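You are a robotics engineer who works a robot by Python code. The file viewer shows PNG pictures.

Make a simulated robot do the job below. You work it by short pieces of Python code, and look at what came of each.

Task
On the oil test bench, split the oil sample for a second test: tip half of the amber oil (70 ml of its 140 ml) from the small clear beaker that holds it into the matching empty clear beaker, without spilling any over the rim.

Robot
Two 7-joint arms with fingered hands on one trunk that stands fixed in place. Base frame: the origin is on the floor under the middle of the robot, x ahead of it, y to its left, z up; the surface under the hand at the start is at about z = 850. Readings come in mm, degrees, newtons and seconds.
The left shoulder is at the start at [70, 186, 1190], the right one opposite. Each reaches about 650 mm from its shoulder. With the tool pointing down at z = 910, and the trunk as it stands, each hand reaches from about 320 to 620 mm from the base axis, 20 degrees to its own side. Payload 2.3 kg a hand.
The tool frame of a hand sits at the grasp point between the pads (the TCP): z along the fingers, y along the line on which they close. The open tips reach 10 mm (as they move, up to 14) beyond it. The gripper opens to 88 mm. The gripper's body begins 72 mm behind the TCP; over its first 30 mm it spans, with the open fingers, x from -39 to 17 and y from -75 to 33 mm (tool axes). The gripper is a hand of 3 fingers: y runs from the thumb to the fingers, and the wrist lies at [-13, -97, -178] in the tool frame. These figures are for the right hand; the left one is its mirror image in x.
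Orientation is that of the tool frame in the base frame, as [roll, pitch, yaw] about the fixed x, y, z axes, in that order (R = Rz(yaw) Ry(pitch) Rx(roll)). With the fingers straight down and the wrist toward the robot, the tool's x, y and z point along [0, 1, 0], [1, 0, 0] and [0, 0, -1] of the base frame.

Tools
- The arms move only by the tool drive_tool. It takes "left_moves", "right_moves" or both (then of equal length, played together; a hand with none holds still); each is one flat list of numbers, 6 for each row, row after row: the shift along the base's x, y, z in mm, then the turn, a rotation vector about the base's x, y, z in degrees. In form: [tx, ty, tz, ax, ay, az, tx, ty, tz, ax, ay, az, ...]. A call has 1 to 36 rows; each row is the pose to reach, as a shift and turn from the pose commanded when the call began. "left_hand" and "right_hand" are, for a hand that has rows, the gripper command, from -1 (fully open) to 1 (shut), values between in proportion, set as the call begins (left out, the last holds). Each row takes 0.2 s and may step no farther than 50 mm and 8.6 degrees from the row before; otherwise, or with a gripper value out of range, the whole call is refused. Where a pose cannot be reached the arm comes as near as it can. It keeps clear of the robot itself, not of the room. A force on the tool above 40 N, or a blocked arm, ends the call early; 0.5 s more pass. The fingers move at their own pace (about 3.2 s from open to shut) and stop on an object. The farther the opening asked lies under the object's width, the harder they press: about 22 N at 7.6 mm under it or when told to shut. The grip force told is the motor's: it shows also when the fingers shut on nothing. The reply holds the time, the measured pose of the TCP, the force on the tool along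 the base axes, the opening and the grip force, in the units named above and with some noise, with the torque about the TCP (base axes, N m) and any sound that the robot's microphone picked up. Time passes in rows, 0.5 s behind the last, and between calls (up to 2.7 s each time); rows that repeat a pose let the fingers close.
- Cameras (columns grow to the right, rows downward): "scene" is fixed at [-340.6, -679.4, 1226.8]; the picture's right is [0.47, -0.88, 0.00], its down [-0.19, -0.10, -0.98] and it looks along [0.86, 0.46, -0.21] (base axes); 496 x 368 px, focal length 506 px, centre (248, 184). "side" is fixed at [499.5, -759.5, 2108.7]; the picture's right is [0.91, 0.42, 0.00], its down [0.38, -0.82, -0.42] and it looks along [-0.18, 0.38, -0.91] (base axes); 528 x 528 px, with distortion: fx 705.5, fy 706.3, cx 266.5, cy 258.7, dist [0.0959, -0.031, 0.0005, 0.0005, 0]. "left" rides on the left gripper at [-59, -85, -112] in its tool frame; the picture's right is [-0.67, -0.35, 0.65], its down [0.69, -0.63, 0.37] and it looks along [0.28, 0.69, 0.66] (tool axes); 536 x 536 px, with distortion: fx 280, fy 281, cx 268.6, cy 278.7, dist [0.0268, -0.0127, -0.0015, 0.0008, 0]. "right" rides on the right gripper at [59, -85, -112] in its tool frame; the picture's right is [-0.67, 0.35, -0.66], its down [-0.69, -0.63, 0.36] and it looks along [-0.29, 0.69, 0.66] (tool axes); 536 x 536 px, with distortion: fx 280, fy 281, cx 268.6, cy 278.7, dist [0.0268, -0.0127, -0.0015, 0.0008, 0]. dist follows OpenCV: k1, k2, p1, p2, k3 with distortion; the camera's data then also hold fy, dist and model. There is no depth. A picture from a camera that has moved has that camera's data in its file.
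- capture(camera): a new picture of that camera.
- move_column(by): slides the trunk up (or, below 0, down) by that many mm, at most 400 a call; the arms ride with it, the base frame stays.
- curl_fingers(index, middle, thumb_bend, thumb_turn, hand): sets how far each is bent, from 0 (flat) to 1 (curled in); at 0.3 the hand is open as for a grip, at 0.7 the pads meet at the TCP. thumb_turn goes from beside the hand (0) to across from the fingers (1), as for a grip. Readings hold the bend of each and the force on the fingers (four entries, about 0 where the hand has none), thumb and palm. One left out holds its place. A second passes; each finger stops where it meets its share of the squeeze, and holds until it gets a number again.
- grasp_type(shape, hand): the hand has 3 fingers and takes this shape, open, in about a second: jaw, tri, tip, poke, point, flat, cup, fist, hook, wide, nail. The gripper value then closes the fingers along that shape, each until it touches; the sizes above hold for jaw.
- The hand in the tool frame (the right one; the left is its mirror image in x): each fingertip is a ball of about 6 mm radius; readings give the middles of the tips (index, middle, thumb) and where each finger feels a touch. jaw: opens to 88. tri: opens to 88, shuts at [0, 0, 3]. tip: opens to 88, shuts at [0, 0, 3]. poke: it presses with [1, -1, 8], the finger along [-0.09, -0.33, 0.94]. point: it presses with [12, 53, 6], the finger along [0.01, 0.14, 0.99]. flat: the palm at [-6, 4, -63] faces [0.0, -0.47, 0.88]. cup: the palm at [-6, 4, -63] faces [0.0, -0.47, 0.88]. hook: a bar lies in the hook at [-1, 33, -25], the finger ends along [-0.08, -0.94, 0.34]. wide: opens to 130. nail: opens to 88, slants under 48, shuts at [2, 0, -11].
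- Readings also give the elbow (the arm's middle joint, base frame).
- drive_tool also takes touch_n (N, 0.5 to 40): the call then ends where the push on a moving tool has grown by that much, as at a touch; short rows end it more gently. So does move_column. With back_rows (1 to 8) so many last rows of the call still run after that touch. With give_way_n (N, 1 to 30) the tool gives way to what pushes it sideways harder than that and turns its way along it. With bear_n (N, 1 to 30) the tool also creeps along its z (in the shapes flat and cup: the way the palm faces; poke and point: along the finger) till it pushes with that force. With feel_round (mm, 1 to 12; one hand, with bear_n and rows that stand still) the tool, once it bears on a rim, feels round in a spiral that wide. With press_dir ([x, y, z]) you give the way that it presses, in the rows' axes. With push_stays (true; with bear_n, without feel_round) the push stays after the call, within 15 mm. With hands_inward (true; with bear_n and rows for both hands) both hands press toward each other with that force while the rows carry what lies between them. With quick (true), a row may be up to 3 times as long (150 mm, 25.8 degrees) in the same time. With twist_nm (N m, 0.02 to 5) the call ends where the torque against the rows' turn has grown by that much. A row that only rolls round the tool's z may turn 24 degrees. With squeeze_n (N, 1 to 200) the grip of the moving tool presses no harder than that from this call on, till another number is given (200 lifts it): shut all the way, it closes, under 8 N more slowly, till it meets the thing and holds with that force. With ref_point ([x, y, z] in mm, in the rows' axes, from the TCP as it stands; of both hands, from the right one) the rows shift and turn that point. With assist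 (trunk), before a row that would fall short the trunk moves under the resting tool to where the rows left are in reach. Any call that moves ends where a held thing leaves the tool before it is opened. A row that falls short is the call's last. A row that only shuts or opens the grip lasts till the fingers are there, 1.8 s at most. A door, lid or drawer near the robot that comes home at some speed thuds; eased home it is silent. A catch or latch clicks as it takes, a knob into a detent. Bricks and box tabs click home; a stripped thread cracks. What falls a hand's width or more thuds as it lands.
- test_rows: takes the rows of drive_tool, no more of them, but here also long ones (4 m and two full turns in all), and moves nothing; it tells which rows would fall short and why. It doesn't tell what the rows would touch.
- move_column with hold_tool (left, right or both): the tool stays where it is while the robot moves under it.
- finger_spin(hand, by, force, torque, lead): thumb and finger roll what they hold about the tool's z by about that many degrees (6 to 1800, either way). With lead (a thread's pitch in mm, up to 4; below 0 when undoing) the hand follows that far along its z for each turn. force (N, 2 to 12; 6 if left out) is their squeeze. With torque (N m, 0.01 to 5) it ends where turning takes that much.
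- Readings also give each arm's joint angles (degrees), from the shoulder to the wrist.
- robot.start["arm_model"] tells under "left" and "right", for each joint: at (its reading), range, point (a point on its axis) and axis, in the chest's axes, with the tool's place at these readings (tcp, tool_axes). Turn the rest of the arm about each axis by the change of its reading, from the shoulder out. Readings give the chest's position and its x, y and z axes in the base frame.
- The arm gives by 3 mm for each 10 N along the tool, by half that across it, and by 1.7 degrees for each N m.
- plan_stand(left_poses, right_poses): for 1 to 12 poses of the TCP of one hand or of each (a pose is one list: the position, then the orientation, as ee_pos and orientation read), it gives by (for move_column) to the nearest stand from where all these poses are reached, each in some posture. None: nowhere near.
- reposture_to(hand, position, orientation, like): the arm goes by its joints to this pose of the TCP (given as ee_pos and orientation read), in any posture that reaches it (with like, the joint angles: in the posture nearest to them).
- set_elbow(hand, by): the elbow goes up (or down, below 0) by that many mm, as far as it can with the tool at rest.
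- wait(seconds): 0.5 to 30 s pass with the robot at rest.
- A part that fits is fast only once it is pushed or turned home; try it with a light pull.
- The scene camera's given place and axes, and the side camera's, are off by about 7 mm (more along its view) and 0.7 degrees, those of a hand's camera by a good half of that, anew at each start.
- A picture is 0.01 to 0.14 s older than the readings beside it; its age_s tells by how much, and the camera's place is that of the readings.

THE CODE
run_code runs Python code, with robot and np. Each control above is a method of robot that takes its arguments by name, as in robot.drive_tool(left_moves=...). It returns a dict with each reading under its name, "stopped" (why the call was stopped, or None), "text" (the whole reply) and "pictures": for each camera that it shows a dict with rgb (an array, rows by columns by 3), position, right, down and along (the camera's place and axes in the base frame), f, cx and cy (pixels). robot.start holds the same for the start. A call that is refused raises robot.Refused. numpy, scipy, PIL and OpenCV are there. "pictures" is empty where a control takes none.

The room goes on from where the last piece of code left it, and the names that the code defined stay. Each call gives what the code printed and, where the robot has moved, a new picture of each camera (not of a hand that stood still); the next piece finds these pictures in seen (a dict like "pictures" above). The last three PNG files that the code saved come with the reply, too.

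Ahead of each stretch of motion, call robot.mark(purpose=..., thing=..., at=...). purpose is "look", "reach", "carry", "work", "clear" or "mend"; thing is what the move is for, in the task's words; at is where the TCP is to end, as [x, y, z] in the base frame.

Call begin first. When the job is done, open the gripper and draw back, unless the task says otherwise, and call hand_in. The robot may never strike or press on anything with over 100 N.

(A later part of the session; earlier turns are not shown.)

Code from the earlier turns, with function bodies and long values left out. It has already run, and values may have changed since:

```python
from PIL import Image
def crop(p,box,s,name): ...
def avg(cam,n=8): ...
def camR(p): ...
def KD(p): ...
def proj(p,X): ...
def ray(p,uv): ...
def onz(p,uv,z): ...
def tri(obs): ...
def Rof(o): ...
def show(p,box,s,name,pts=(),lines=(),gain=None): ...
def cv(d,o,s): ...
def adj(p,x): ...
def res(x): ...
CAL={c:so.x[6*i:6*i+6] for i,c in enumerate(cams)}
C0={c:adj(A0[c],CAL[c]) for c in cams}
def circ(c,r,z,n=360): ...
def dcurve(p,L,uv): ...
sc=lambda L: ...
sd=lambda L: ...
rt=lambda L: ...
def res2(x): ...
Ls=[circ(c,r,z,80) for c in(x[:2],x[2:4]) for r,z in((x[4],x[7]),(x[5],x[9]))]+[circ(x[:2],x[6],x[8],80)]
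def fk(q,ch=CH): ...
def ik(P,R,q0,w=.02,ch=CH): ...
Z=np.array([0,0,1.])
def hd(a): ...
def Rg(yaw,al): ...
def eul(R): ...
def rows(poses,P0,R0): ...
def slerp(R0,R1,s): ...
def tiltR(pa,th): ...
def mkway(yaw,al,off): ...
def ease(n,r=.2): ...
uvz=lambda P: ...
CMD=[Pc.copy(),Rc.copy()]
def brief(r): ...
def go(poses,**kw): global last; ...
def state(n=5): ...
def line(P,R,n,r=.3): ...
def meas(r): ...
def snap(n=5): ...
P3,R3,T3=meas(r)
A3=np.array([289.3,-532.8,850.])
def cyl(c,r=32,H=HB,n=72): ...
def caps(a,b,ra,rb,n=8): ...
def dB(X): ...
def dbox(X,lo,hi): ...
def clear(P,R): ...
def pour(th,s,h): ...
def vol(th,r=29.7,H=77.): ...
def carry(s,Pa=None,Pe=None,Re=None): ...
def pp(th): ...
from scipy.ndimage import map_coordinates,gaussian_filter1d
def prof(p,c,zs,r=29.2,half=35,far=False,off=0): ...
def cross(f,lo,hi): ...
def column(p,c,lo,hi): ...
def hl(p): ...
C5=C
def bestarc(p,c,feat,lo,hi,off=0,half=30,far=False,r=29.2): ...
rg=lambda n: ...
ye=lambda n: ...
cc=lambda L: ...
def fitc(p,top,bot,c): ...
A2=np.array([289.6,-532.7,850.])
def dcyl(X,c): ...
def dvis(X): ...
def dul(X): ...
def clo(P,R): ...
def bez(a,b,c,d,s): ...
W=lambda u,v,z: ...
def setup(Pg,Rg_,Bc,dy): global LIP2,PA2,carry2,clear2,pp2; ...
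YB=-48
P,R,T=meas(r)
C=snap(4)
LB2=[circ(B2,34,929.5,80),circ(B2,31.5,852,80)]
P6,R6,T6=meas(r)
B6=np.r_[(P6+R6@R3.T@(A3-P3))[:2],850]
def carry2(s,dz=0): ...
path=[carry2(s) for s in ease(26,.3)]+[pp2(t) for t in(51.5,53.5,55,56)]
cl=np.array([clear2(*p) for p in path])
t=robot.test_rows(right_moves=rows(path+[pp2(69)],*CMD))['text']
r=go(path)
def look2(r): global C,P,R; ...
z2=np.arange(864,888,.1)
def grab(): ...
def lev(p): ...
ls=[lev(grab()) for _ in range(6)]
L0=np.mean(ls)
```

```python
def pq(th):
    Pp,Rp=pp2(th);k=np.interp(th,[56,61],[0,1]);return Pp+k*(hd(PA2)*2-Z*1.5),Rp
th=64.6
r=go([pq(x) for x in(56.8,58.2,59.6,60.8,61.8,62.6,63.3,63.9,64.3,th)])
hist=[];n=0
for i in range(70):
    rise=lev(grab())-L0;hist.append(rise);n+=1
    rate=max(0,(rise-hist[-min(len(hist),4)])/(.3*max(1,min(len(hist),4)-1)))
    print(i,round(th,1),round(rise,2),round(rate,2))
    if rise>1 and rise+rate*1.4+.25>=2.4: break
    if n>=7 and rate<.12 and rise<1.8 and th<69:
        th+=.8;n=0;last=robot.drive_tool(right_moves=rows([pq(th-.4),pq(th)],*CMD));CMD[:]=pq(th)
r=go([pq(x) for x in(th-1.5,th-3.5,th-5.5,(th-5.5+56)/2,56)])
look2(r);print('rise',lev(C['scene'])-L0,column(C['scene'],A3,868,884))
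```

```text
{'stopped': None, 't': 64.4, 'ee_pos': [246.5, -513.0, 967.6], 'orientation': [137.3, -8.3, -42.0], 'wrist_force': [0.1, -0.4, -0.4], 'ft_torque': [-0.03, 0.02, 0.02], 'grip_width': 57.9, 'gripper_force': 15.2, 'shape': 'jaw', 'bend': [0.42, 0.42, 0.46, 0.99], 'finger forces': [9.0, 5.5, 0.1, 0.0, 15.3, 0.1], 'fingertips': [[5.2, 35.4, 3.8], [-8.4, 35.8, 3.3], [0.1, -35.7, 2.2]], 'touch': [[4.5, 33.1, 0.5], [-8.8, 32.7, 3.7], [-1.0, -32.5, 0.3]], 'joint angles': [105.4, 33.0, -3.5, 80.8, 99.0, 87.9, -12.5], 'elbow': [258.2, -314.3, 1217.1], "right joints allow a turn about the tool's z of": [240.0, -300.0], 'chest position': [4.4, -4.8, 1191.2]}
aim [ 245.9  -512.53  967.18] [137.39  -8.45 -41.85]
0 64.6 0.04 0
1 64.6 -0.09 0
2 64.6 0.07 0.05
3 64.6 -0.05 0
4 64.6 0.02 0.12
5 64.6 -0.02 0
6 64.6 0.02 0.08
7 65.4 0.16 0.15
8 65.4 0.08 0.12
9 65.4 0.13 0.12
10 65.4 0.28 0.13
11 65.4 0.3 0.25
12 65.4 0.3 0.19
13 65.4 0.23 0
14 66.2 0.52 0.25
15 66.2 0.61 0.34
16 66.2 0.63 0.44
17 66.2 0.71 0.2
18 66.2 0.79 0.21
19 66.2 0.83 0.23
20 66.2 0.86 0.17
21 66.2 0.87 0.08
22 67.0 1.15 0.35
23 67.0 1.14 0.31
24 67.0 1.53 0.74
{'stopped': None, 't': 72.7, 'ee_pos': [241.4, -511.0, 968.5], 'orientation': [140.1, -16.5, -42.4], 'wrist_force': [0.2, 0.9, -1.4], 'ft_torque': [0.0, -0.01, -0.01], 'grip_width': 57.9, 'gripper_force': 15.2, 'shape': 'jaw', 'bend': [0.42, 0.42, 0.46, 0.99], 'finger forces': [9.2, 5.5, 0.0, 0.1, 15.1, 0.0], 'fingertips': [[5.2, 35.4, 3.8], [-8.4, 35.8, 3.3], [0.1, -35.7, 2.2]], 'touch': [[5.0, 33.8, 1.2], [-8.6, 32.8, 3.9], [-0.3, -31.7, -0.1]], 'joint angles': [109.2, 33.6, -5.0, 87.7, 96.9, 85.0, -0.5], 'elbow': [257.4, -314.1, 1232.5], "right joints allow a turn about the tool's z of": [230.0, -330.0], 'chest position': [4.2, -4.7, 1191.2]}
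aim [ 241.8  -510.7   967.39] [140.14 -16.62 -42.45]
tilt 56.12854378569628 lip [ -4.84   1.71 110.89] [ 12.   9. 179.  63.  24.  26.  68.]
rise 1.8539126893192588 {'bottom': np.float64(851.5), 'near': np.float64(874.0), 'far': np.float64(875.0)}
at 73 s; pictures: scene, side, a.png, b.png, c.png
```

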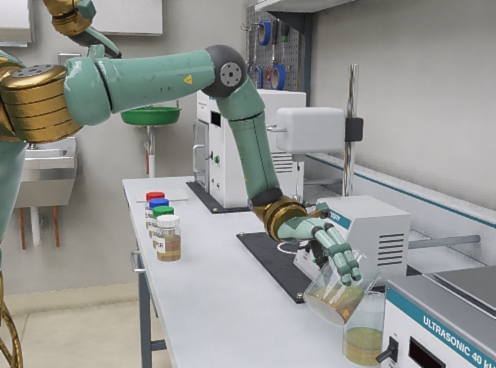

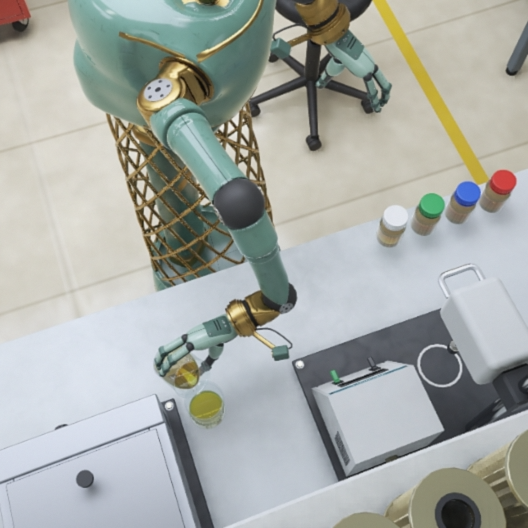

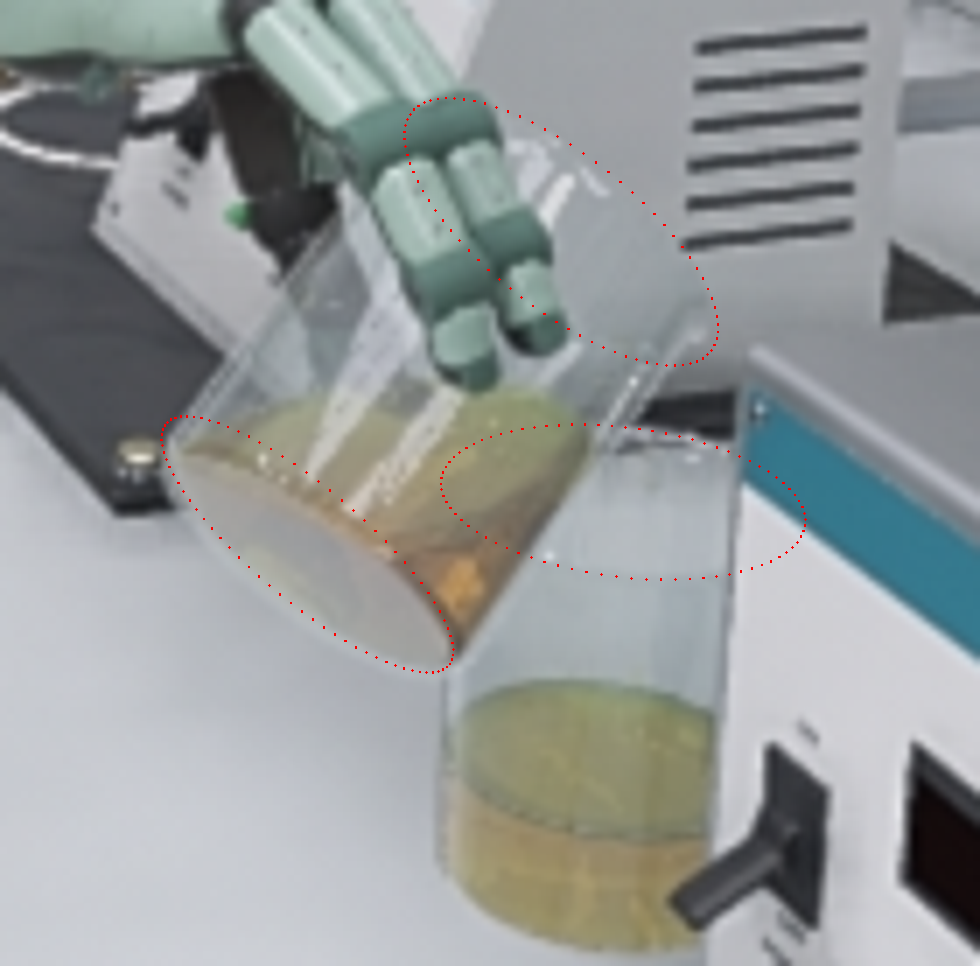

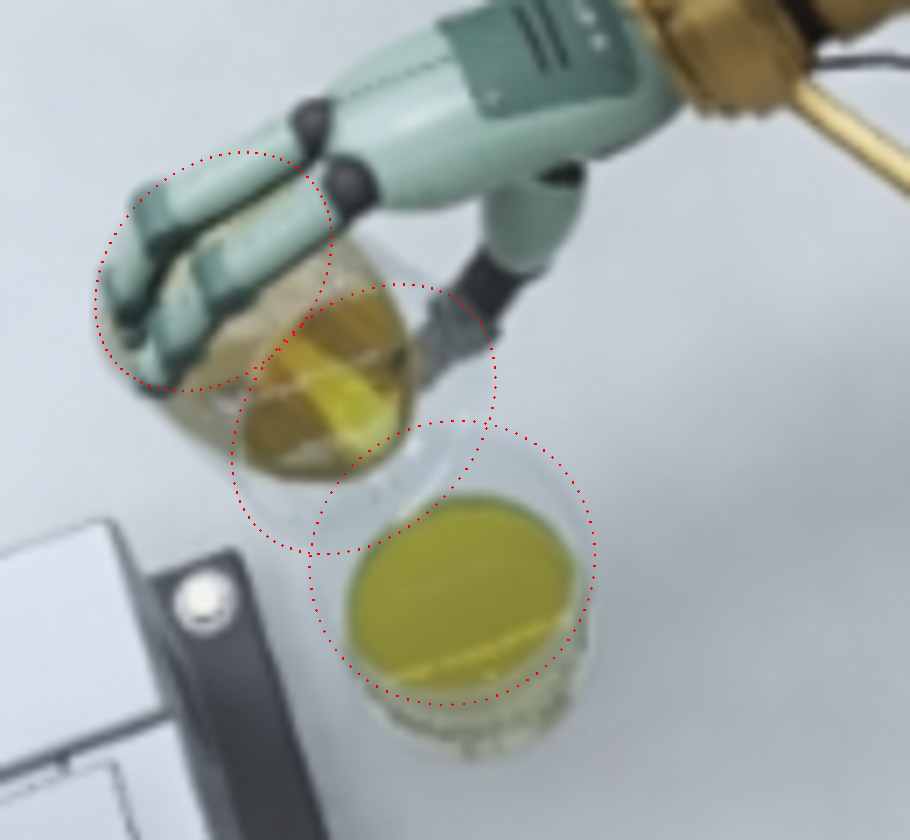

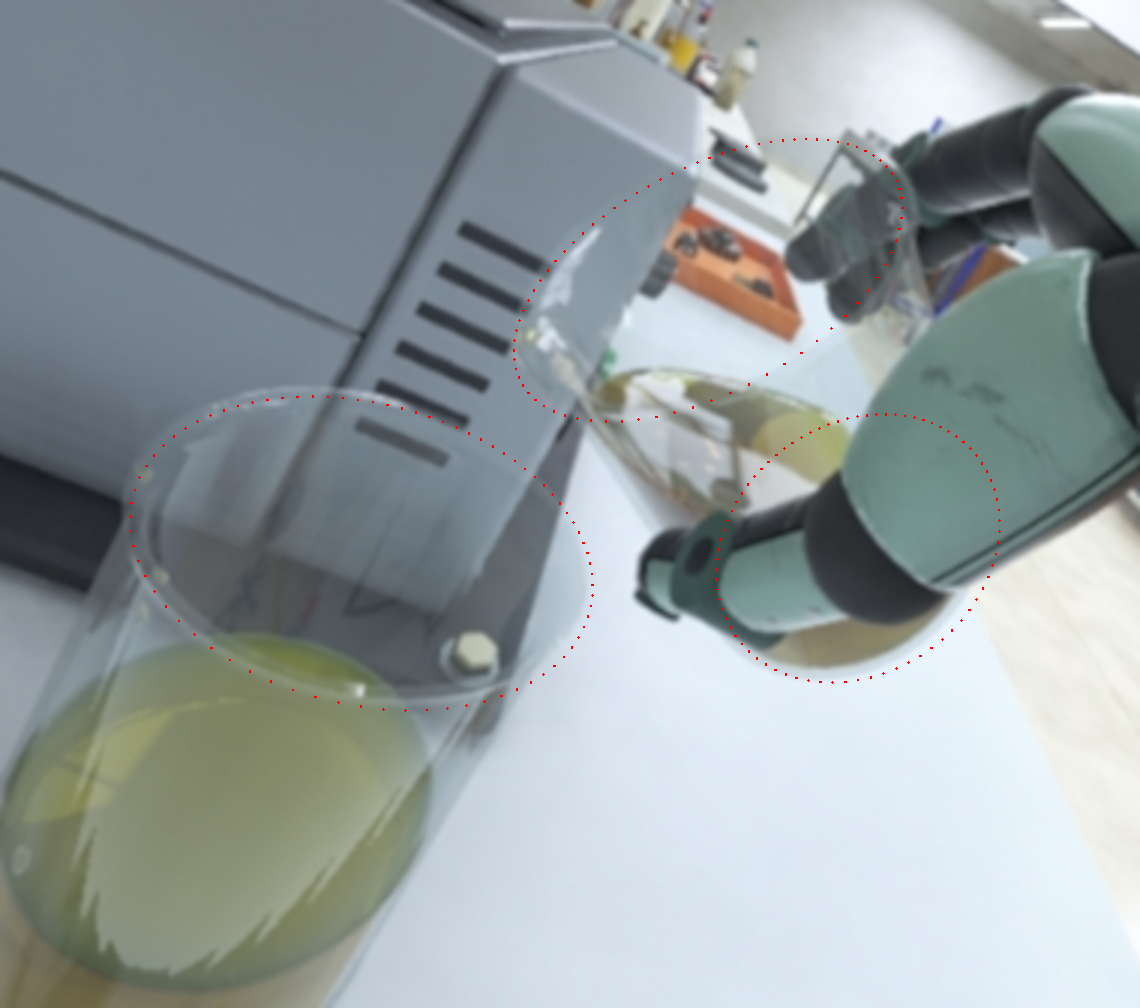

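```python
C7=C;C8=snap(6)
print(column(C8['scene'],A3,868,884),lev(C8['scene'])-L0)
def pair(ims,name):
    o=Image.new('RGB',(sum(i.width for i in ims),ims[0].height));x=0
    for i in ims:o.paste(i,(x,0));x+=i.width
    o.save(name)
pair([show(c['scene'],(335,305,390,368),9,None,gain=(70,220)) for c in(C5,C7,C8)],'a.png')
pair([show(c['side'],(175,375,240,440),8,None,gain=(50,220)) for c in(C5,C7,C8)],'b.png')
pair([show(c['right'],(0,316,220,536),4,None,gain=(50,230)) for c in(C7,C8)],'c.png')
```

```text
{'bottom': np.float64(851.5), 'near': np.float64(874.0), 'far': np.float64(875.0)} 2.0118703643815934
at 73 s; pictures: a.png, b.png, c.png
```

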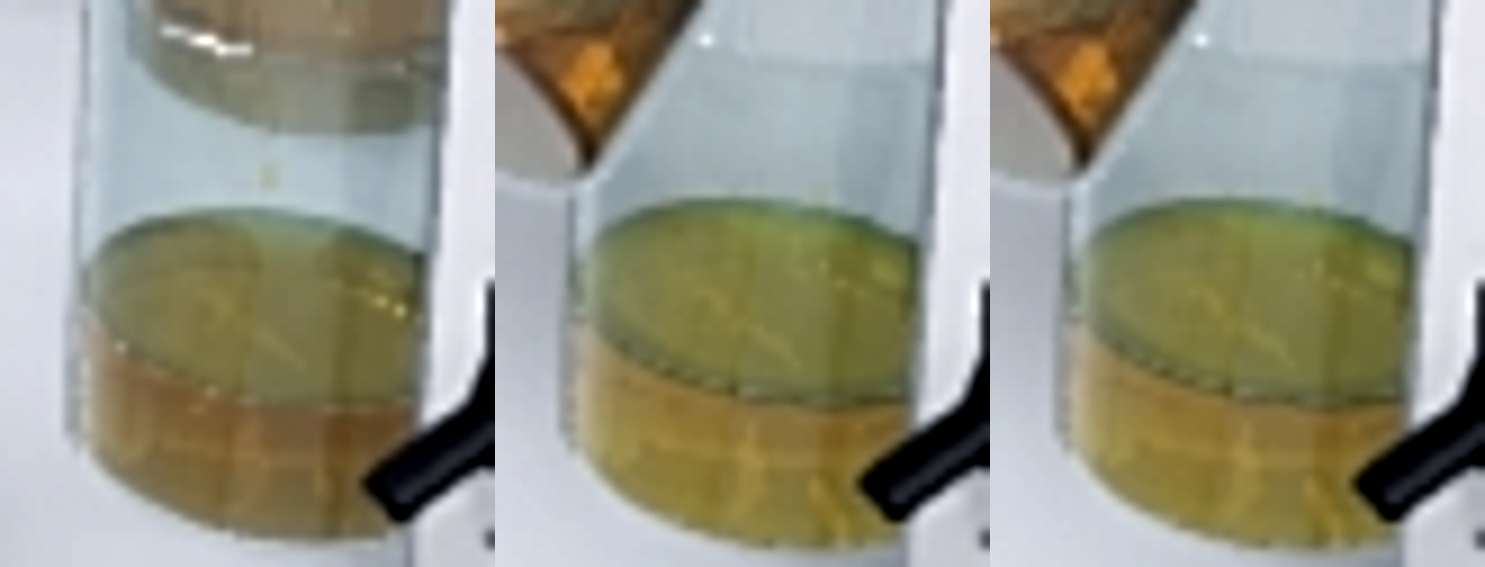

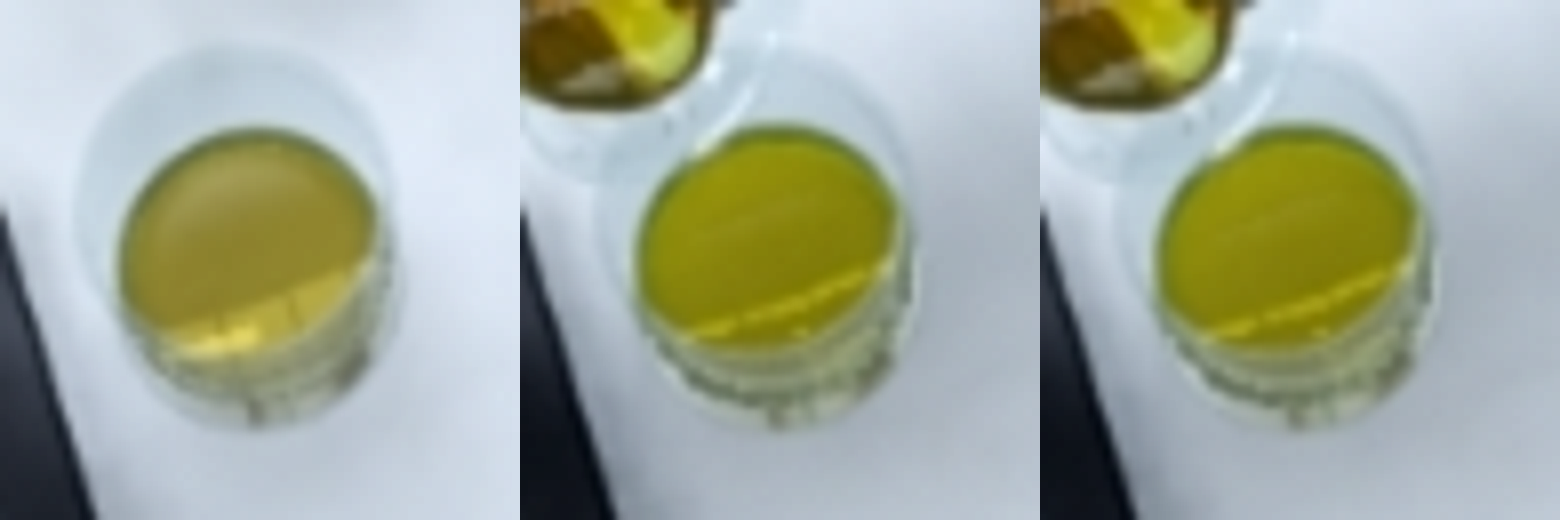

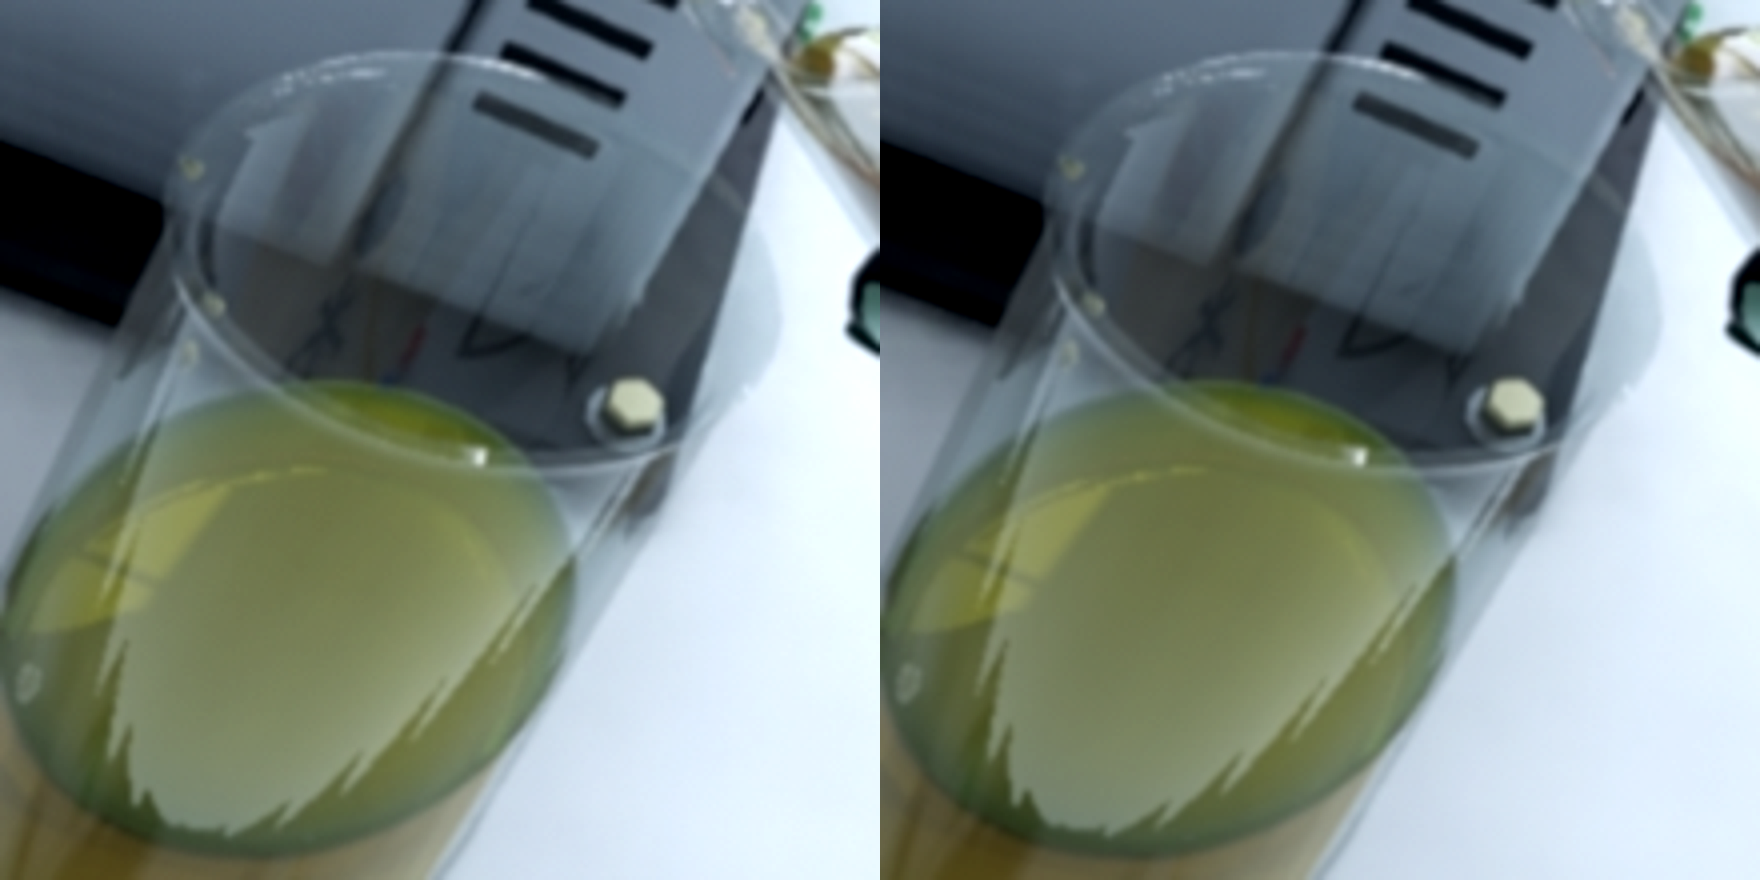

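```python
P,R,T=meas(last)
path=[pp2(t) for t in(55,53,50)]+[carry2(1-s,dz=6) for s in np.r_[np.linspace(0,.8,17)[1:],.85,.895,.93,.96,.985,1]]
print(np.array([clear2(*p) for p in path]).min(0))
robot.mark(purpose='carry',thing='second beaker, back to its place',at=[float(v) for v in P6])
r=go(path)
if r['stopped'] is None:
    dz=r['right_ee_pos'][2]-(P6[2]-2)
    r=go([(CMD[0]-Z*dz*s,R6) for s in(.25,.45,.65,.83,1)],touch_n=2.5)
P,R,T=meas(r);C=snap(3)
show(C['scene'],(290,220,420,368),6,'a.png',T,LB2)
show(C['side'],(170,330,340,460),6,'b.png',T,LB2)
```

```text
[11.  8. 41. 15. 25. 27.  6.]
{'stopped': None, 't': 78.6, 'ee_pos': [419.9, -504.0, 901.5], 'orientation': [179.8, -65.9, -47.8], 'wrist_force': [1.0, 0.6, -1.4], 'ft_torque': [0.06, -0.01, 0.02], 'grip_width': 58.4, 'gripper_force': 14.9, 'shape': 'jaw', 'bend': [0.42, 0.42, 0.46, 0.99], 'finger forces': [9.6, 6.1, 0.1, 0.0, 15.6, 0.0], 'fingertips': [[5.2, 35.4, 3.8], [-8.4, 35.8, 3.3], [0.1, -35.7, 2.2]], 'touch': [[5.0, 33.2, 0.7], [-9.1, 32.6, 4.0], [0.1, -32.2, 0.5]], 'joint angles': [85.7, 23.8, 3.8, 63.4, 72.0, 64.4, 51.6], 'elbow': [279.0, -277.2, 1150.3], "right joints allow a turn about the tool's z of": [140.0, -360.0], 'chest position': [6.6, -2.9, 1190.7]}
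aim [ 418.2 -504.1  900.1] [-179.7  -66.   -48.2]
{'stopped': "stopped in row 5 (right hand): the force on the tool changed by as much as was asked; the commanded pose now lies on the row's line, as far along as the tool got", 't': 80.2, 'ee_pos': [419.0, -505.8, 895.5], 'orientation': [179.7, -65.7, -47.6], 'wrist_force': [-0.2, -0.3, 1.1], 'ft_torque': [-0.01, 0.0, 0.0], 'grip_width': 58.2, 'gripper_force': 14.8, 'shape': 'jaw', 'bend': [0.42, 0.43, 0.46, 0.99], 'finger forces': [9.9, 6.2, 0.0, 0.0, 15.7, 0.1], 'fingertips': [[5.2, 35.4, 3.8], [-8.4, 35.8, 3.3], [0.1, -35.7, 2.2]], 'touch': [[4.6, 33.2, 2.7], [-9.0, 32.7, 3.5], [-0.5, -31.6, 0.3]], 'joint angles': [83.5, 23.7, 4.4, 60.9, 72.4, 64.0, 51.1], 'elbow': [274.5, -277.6, 1144.6], "right joints allow a turn about the tool's z of": [130.0, -360.0], 'chest position': [6.4, -2.6, 1190.7]}
aim [ 418.2 -504.1  890.7] [-179.7  -66.   -48.2]
at 80 s; pictures: scene, right, side, a.png, b.png
```

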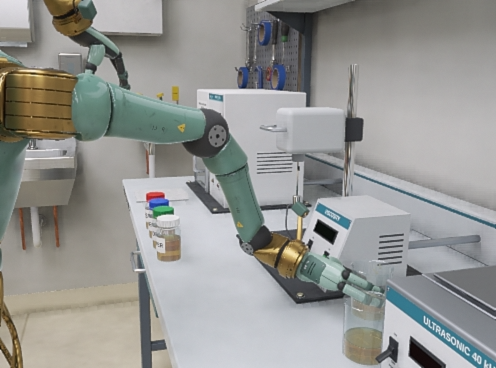

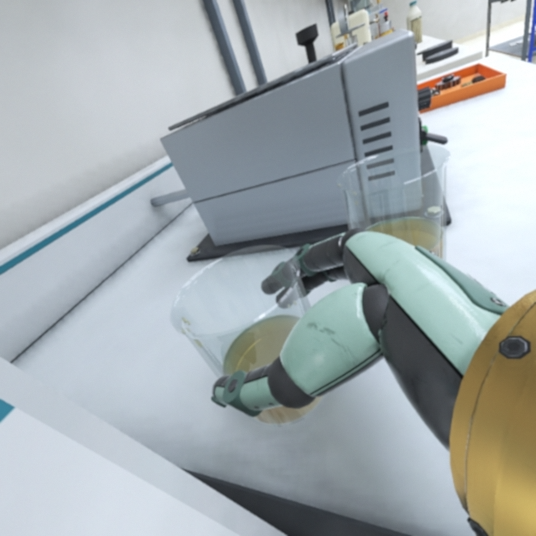

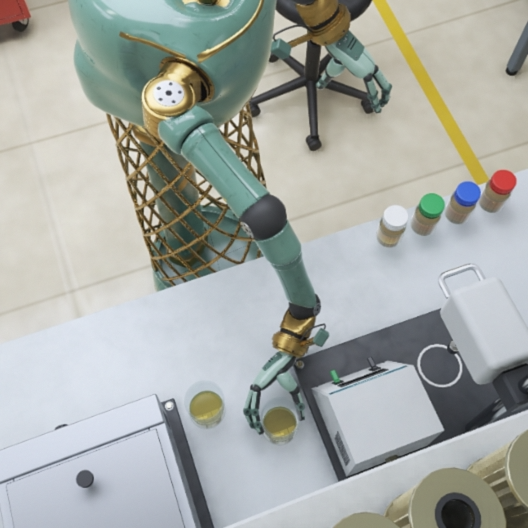

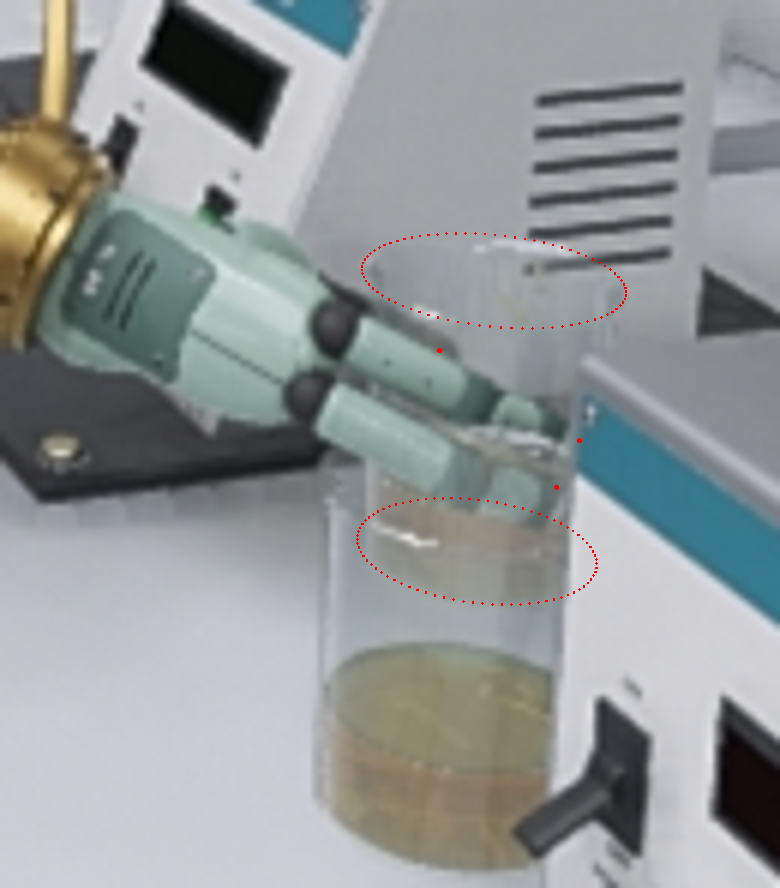

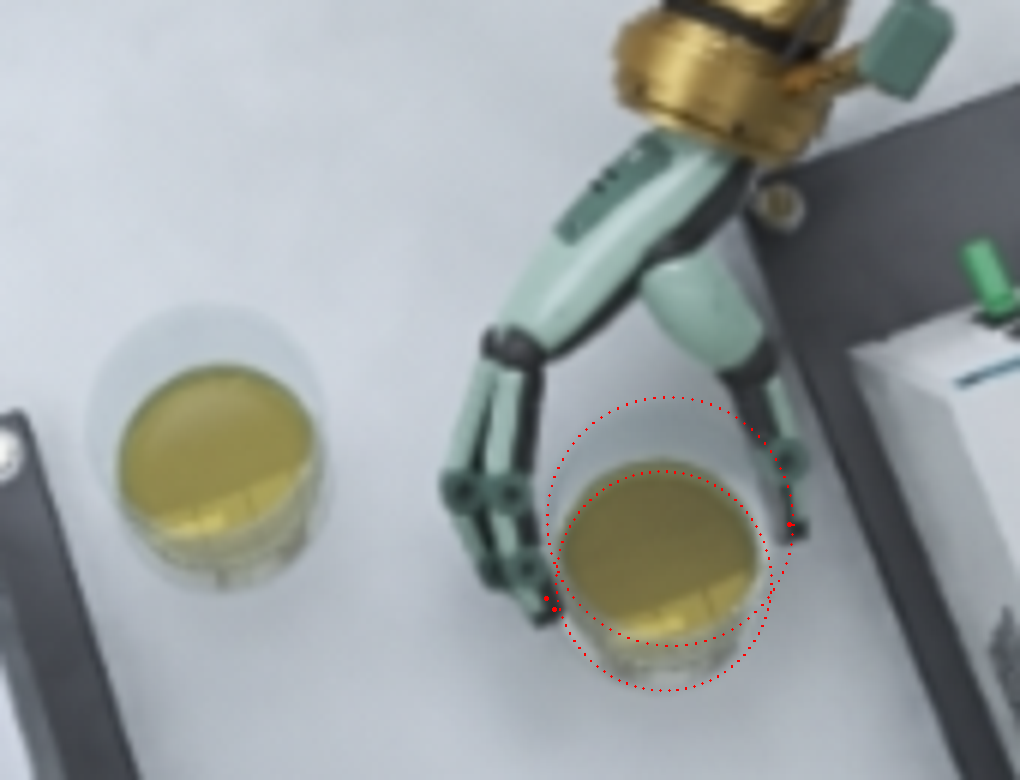

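```python
END=W(500,-58,995)
out=[(bez(P,P-hd(YB)*60+Z*26,END+hd(YB)*45-Z*40,END,s),R) for s in ease(12,.35)]
print(np.array([clo(*p) for p in out]).T)
t=robot.test_rows(right_moves=rows(out,*CMD))['text'];print(t)
robot.mark(purpose='clear',thing='second beaker',at=[float(v) for v in END])
r=go([(CMD[0].copy(),CMD[1].copy())],right_hand=-1)
if r['right_grip_width']>80 and t.startswith('every row'):
    r=go(out)
C9=snap(8);B9=np.array([417.5,-505.5,850])
for nm,p,c,lo,hi in[('A',C9['scene'],A3,868,884),('B',C9['scene'],B9,872,884)]:
    print(nm,[(float(bestarc(p,c,rg,lo,hi,off=o,half=15)),float(bestarc(p,c,ye,848,856,off=o,half=15))) for o in(-30,-10,10)])
print('rise',lev(C9['scene'])-L0)
pair([show(c['scene'],(330,250,400,368),7,None) for c in(C0,C5,C9)],'a.png')
show(C9['side'],(140,340,340,480),6,'b.png',lines=[Ls[0],Ls[2]])
show(C9['right'],(0,200,336,536),3,'c.png')
```

```text
[[ 24.  21.  18.  18.  21.  23.  33.  48.  64.  75.  83.  85.]
 [  4.   8.  11.  20.  34.  50.  69.  90. 107. 120. 128. 130.]
 [ 15.  15.  15.  15.  18.  33.  53.  75.  94. 107. 115. 118.]
 [119. 120. 120. 121. 121. 123. 125. 128. 132. 136. 138. 139.]]
every row is in reach
right fingertips at the last pose, as now bent (base frame): [[289.0, -422.0, 997.0], [285.0, -417.0, 985.0], [339.0, -371.0, 994.0]]
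{'stopped': None, 't': 81.8, 'ee_pos': [419.0, -505.7, 895.3], 'orientation': [179.8, -65.9, -47.8], 'wrist_force': [0.8, -0.4, 0.1], 'mean force': [0.09, 0.23, 0.25], 'ft_torque': [-0.02, -0.02, 0.0], 'grip_width': 83.3, 'gripper_force': 0.1, 'shape': 'jaw', 'bend': [0.3, 0.3, 0.33, 0.97], 'finger forces': [0.0, 0.1, 0.0, 0.0, 0.1, 0.0], 'fingertips': [[5.6, 49.0, 1.7], [-9.0, 49.9, 2.5], [-0.2, -50.5, 1.4]], 'joint angles': [83.4, 23.6, 4.4, 60.7, 72.4, 63.9, 51.1], 'elbow': [275.9, -275.1, 1143.5], "right joints allow a turn about the tool's z of": [130.0, -360.0], 'chest position': [6.3, -2.5, 1190.7]}
aim [ 419.  -505.8  895.5] [179.7 -65.7 -47.6]
{'stopped': None, 't': 84.6, 'ee_pos': [310.9, -394.3, 995.9], 'orientation': [179.8, -65.9, -47.8], 'wrist_force': [-0.2, 0.2, -0.3], 'ft_torque': [0.01, 0.01, -0.03], 'grip_width': 83.3, 'gripper_force': 0.1, 'shape': 'jaw', 'bend': [0.3, 0.3, 0.33, 0.97], 'finger forces': [0.0, 0.0, 0.0, 0.0, 0.0, 0.0], 'fingertips': [[5.6, 49.0, 1.7], [-9.0, 49.9, 2.5], [-0.2, -50.5, 1.4]], 'joint angles': [115.6, 16.6, 5.0, 127.0, 74.0, 85.5, 83.7], 'elbow': [277.5, -249.1, 1265.3], "right joints allow a turn about the tool's z of": [100.0, -250.0], 'chest position': [5.1, -3.2, 1190.4]}
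aim [ 312.54 -394.57  995.  ] [179.7 -65.7 -47.6]
A [(875.5, 853.0), (875.75, 852.5), (875.75, 852.75)]
B [(876.0, 851.5), (876.0, 851.25), (876.25, 852.25)]
rise 1.877003003163054
at 85 s; pictures: scene, right, side, a.png, b.png, c.png
```

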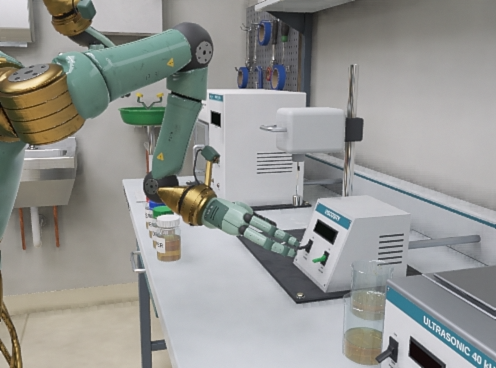

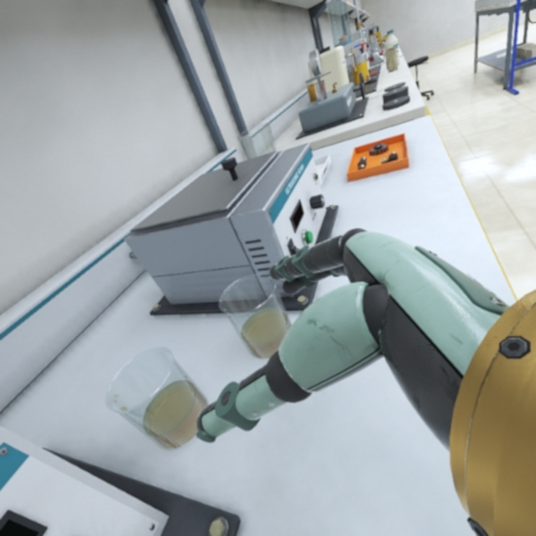

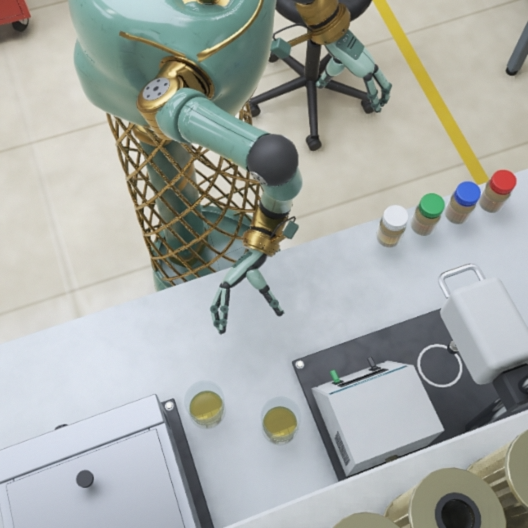

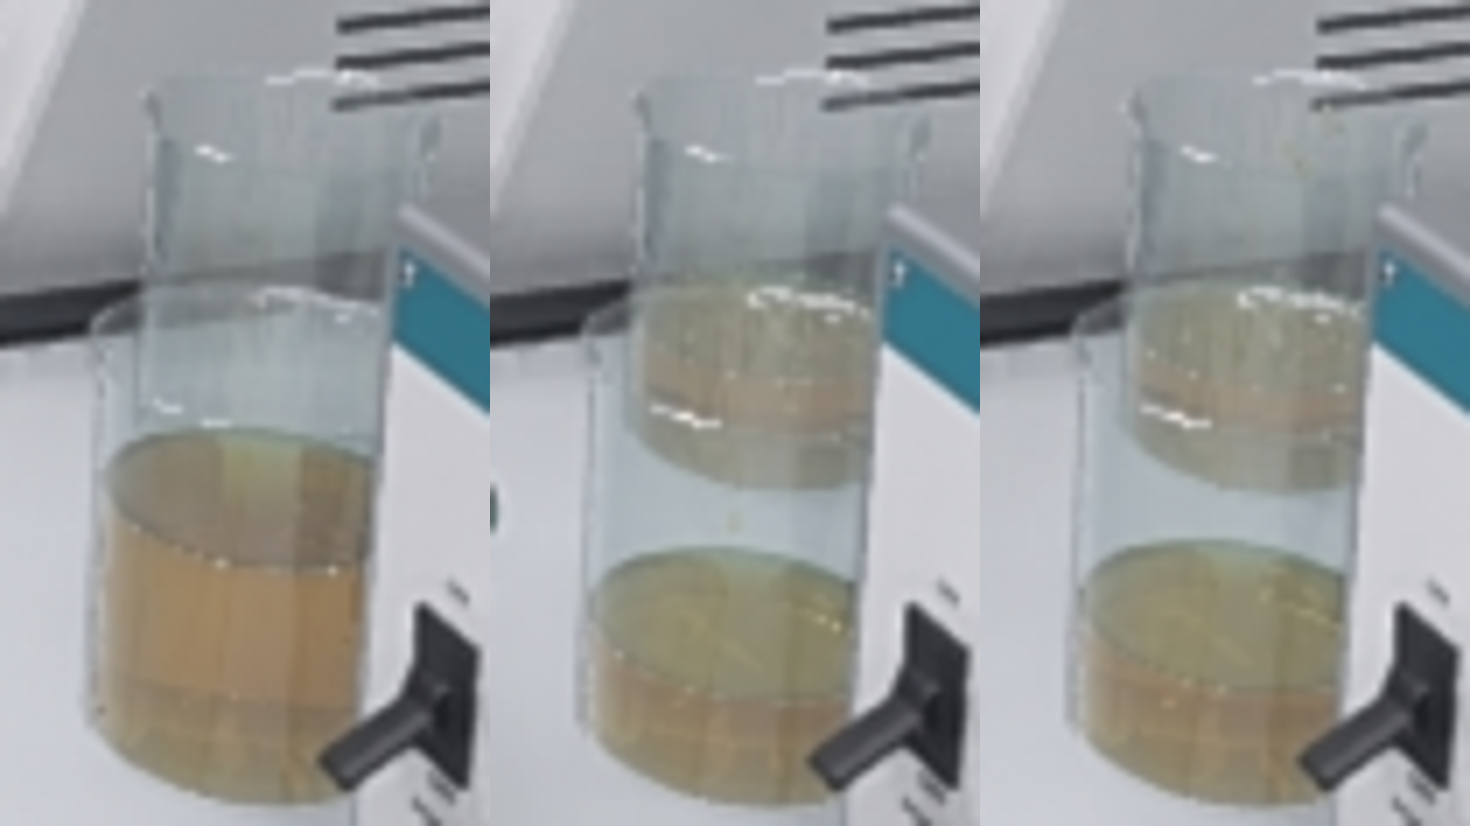

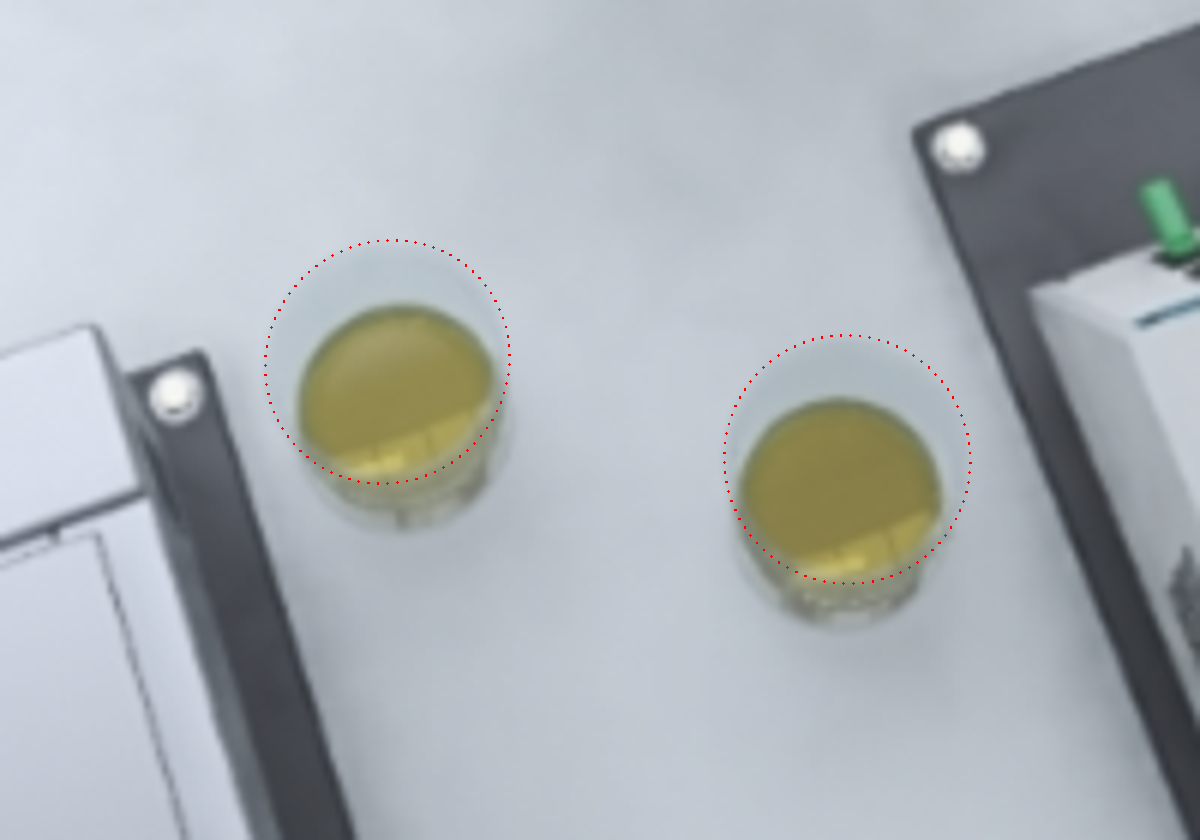

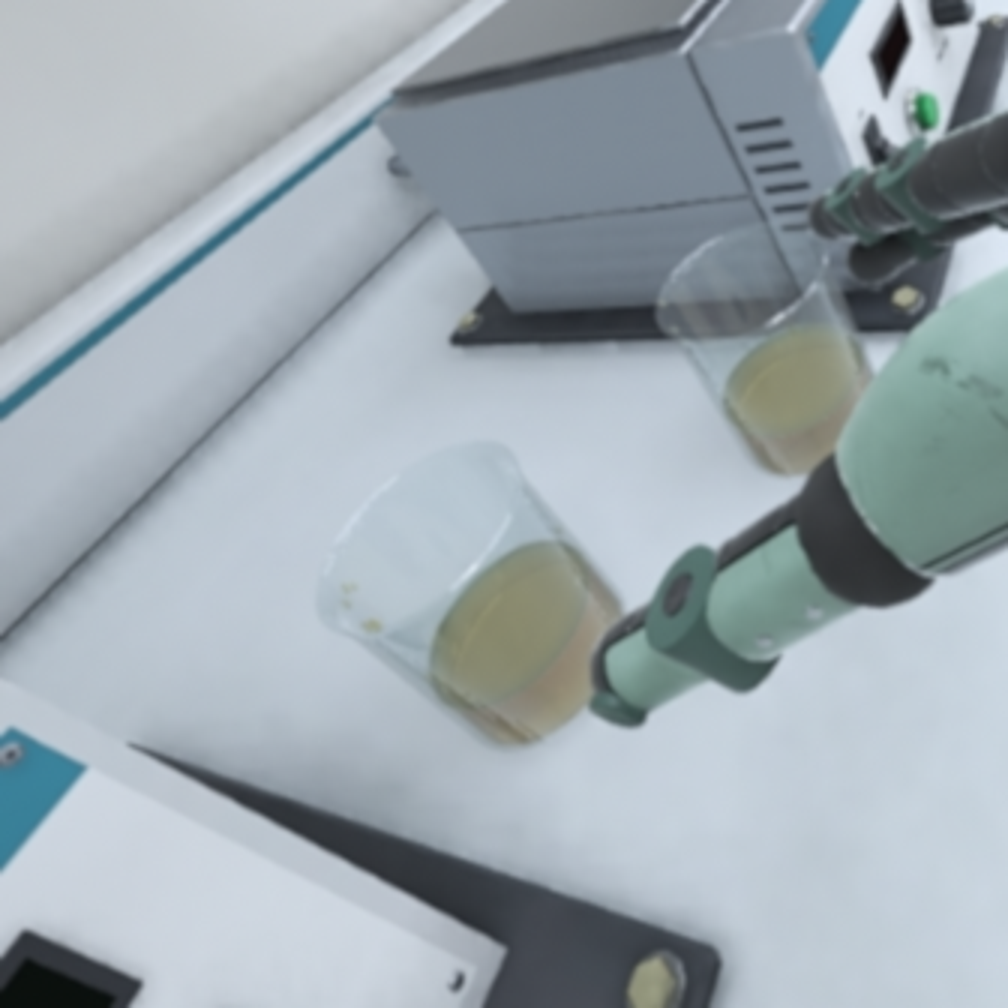

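Request:
hand_in()

```text
Handed in.
```

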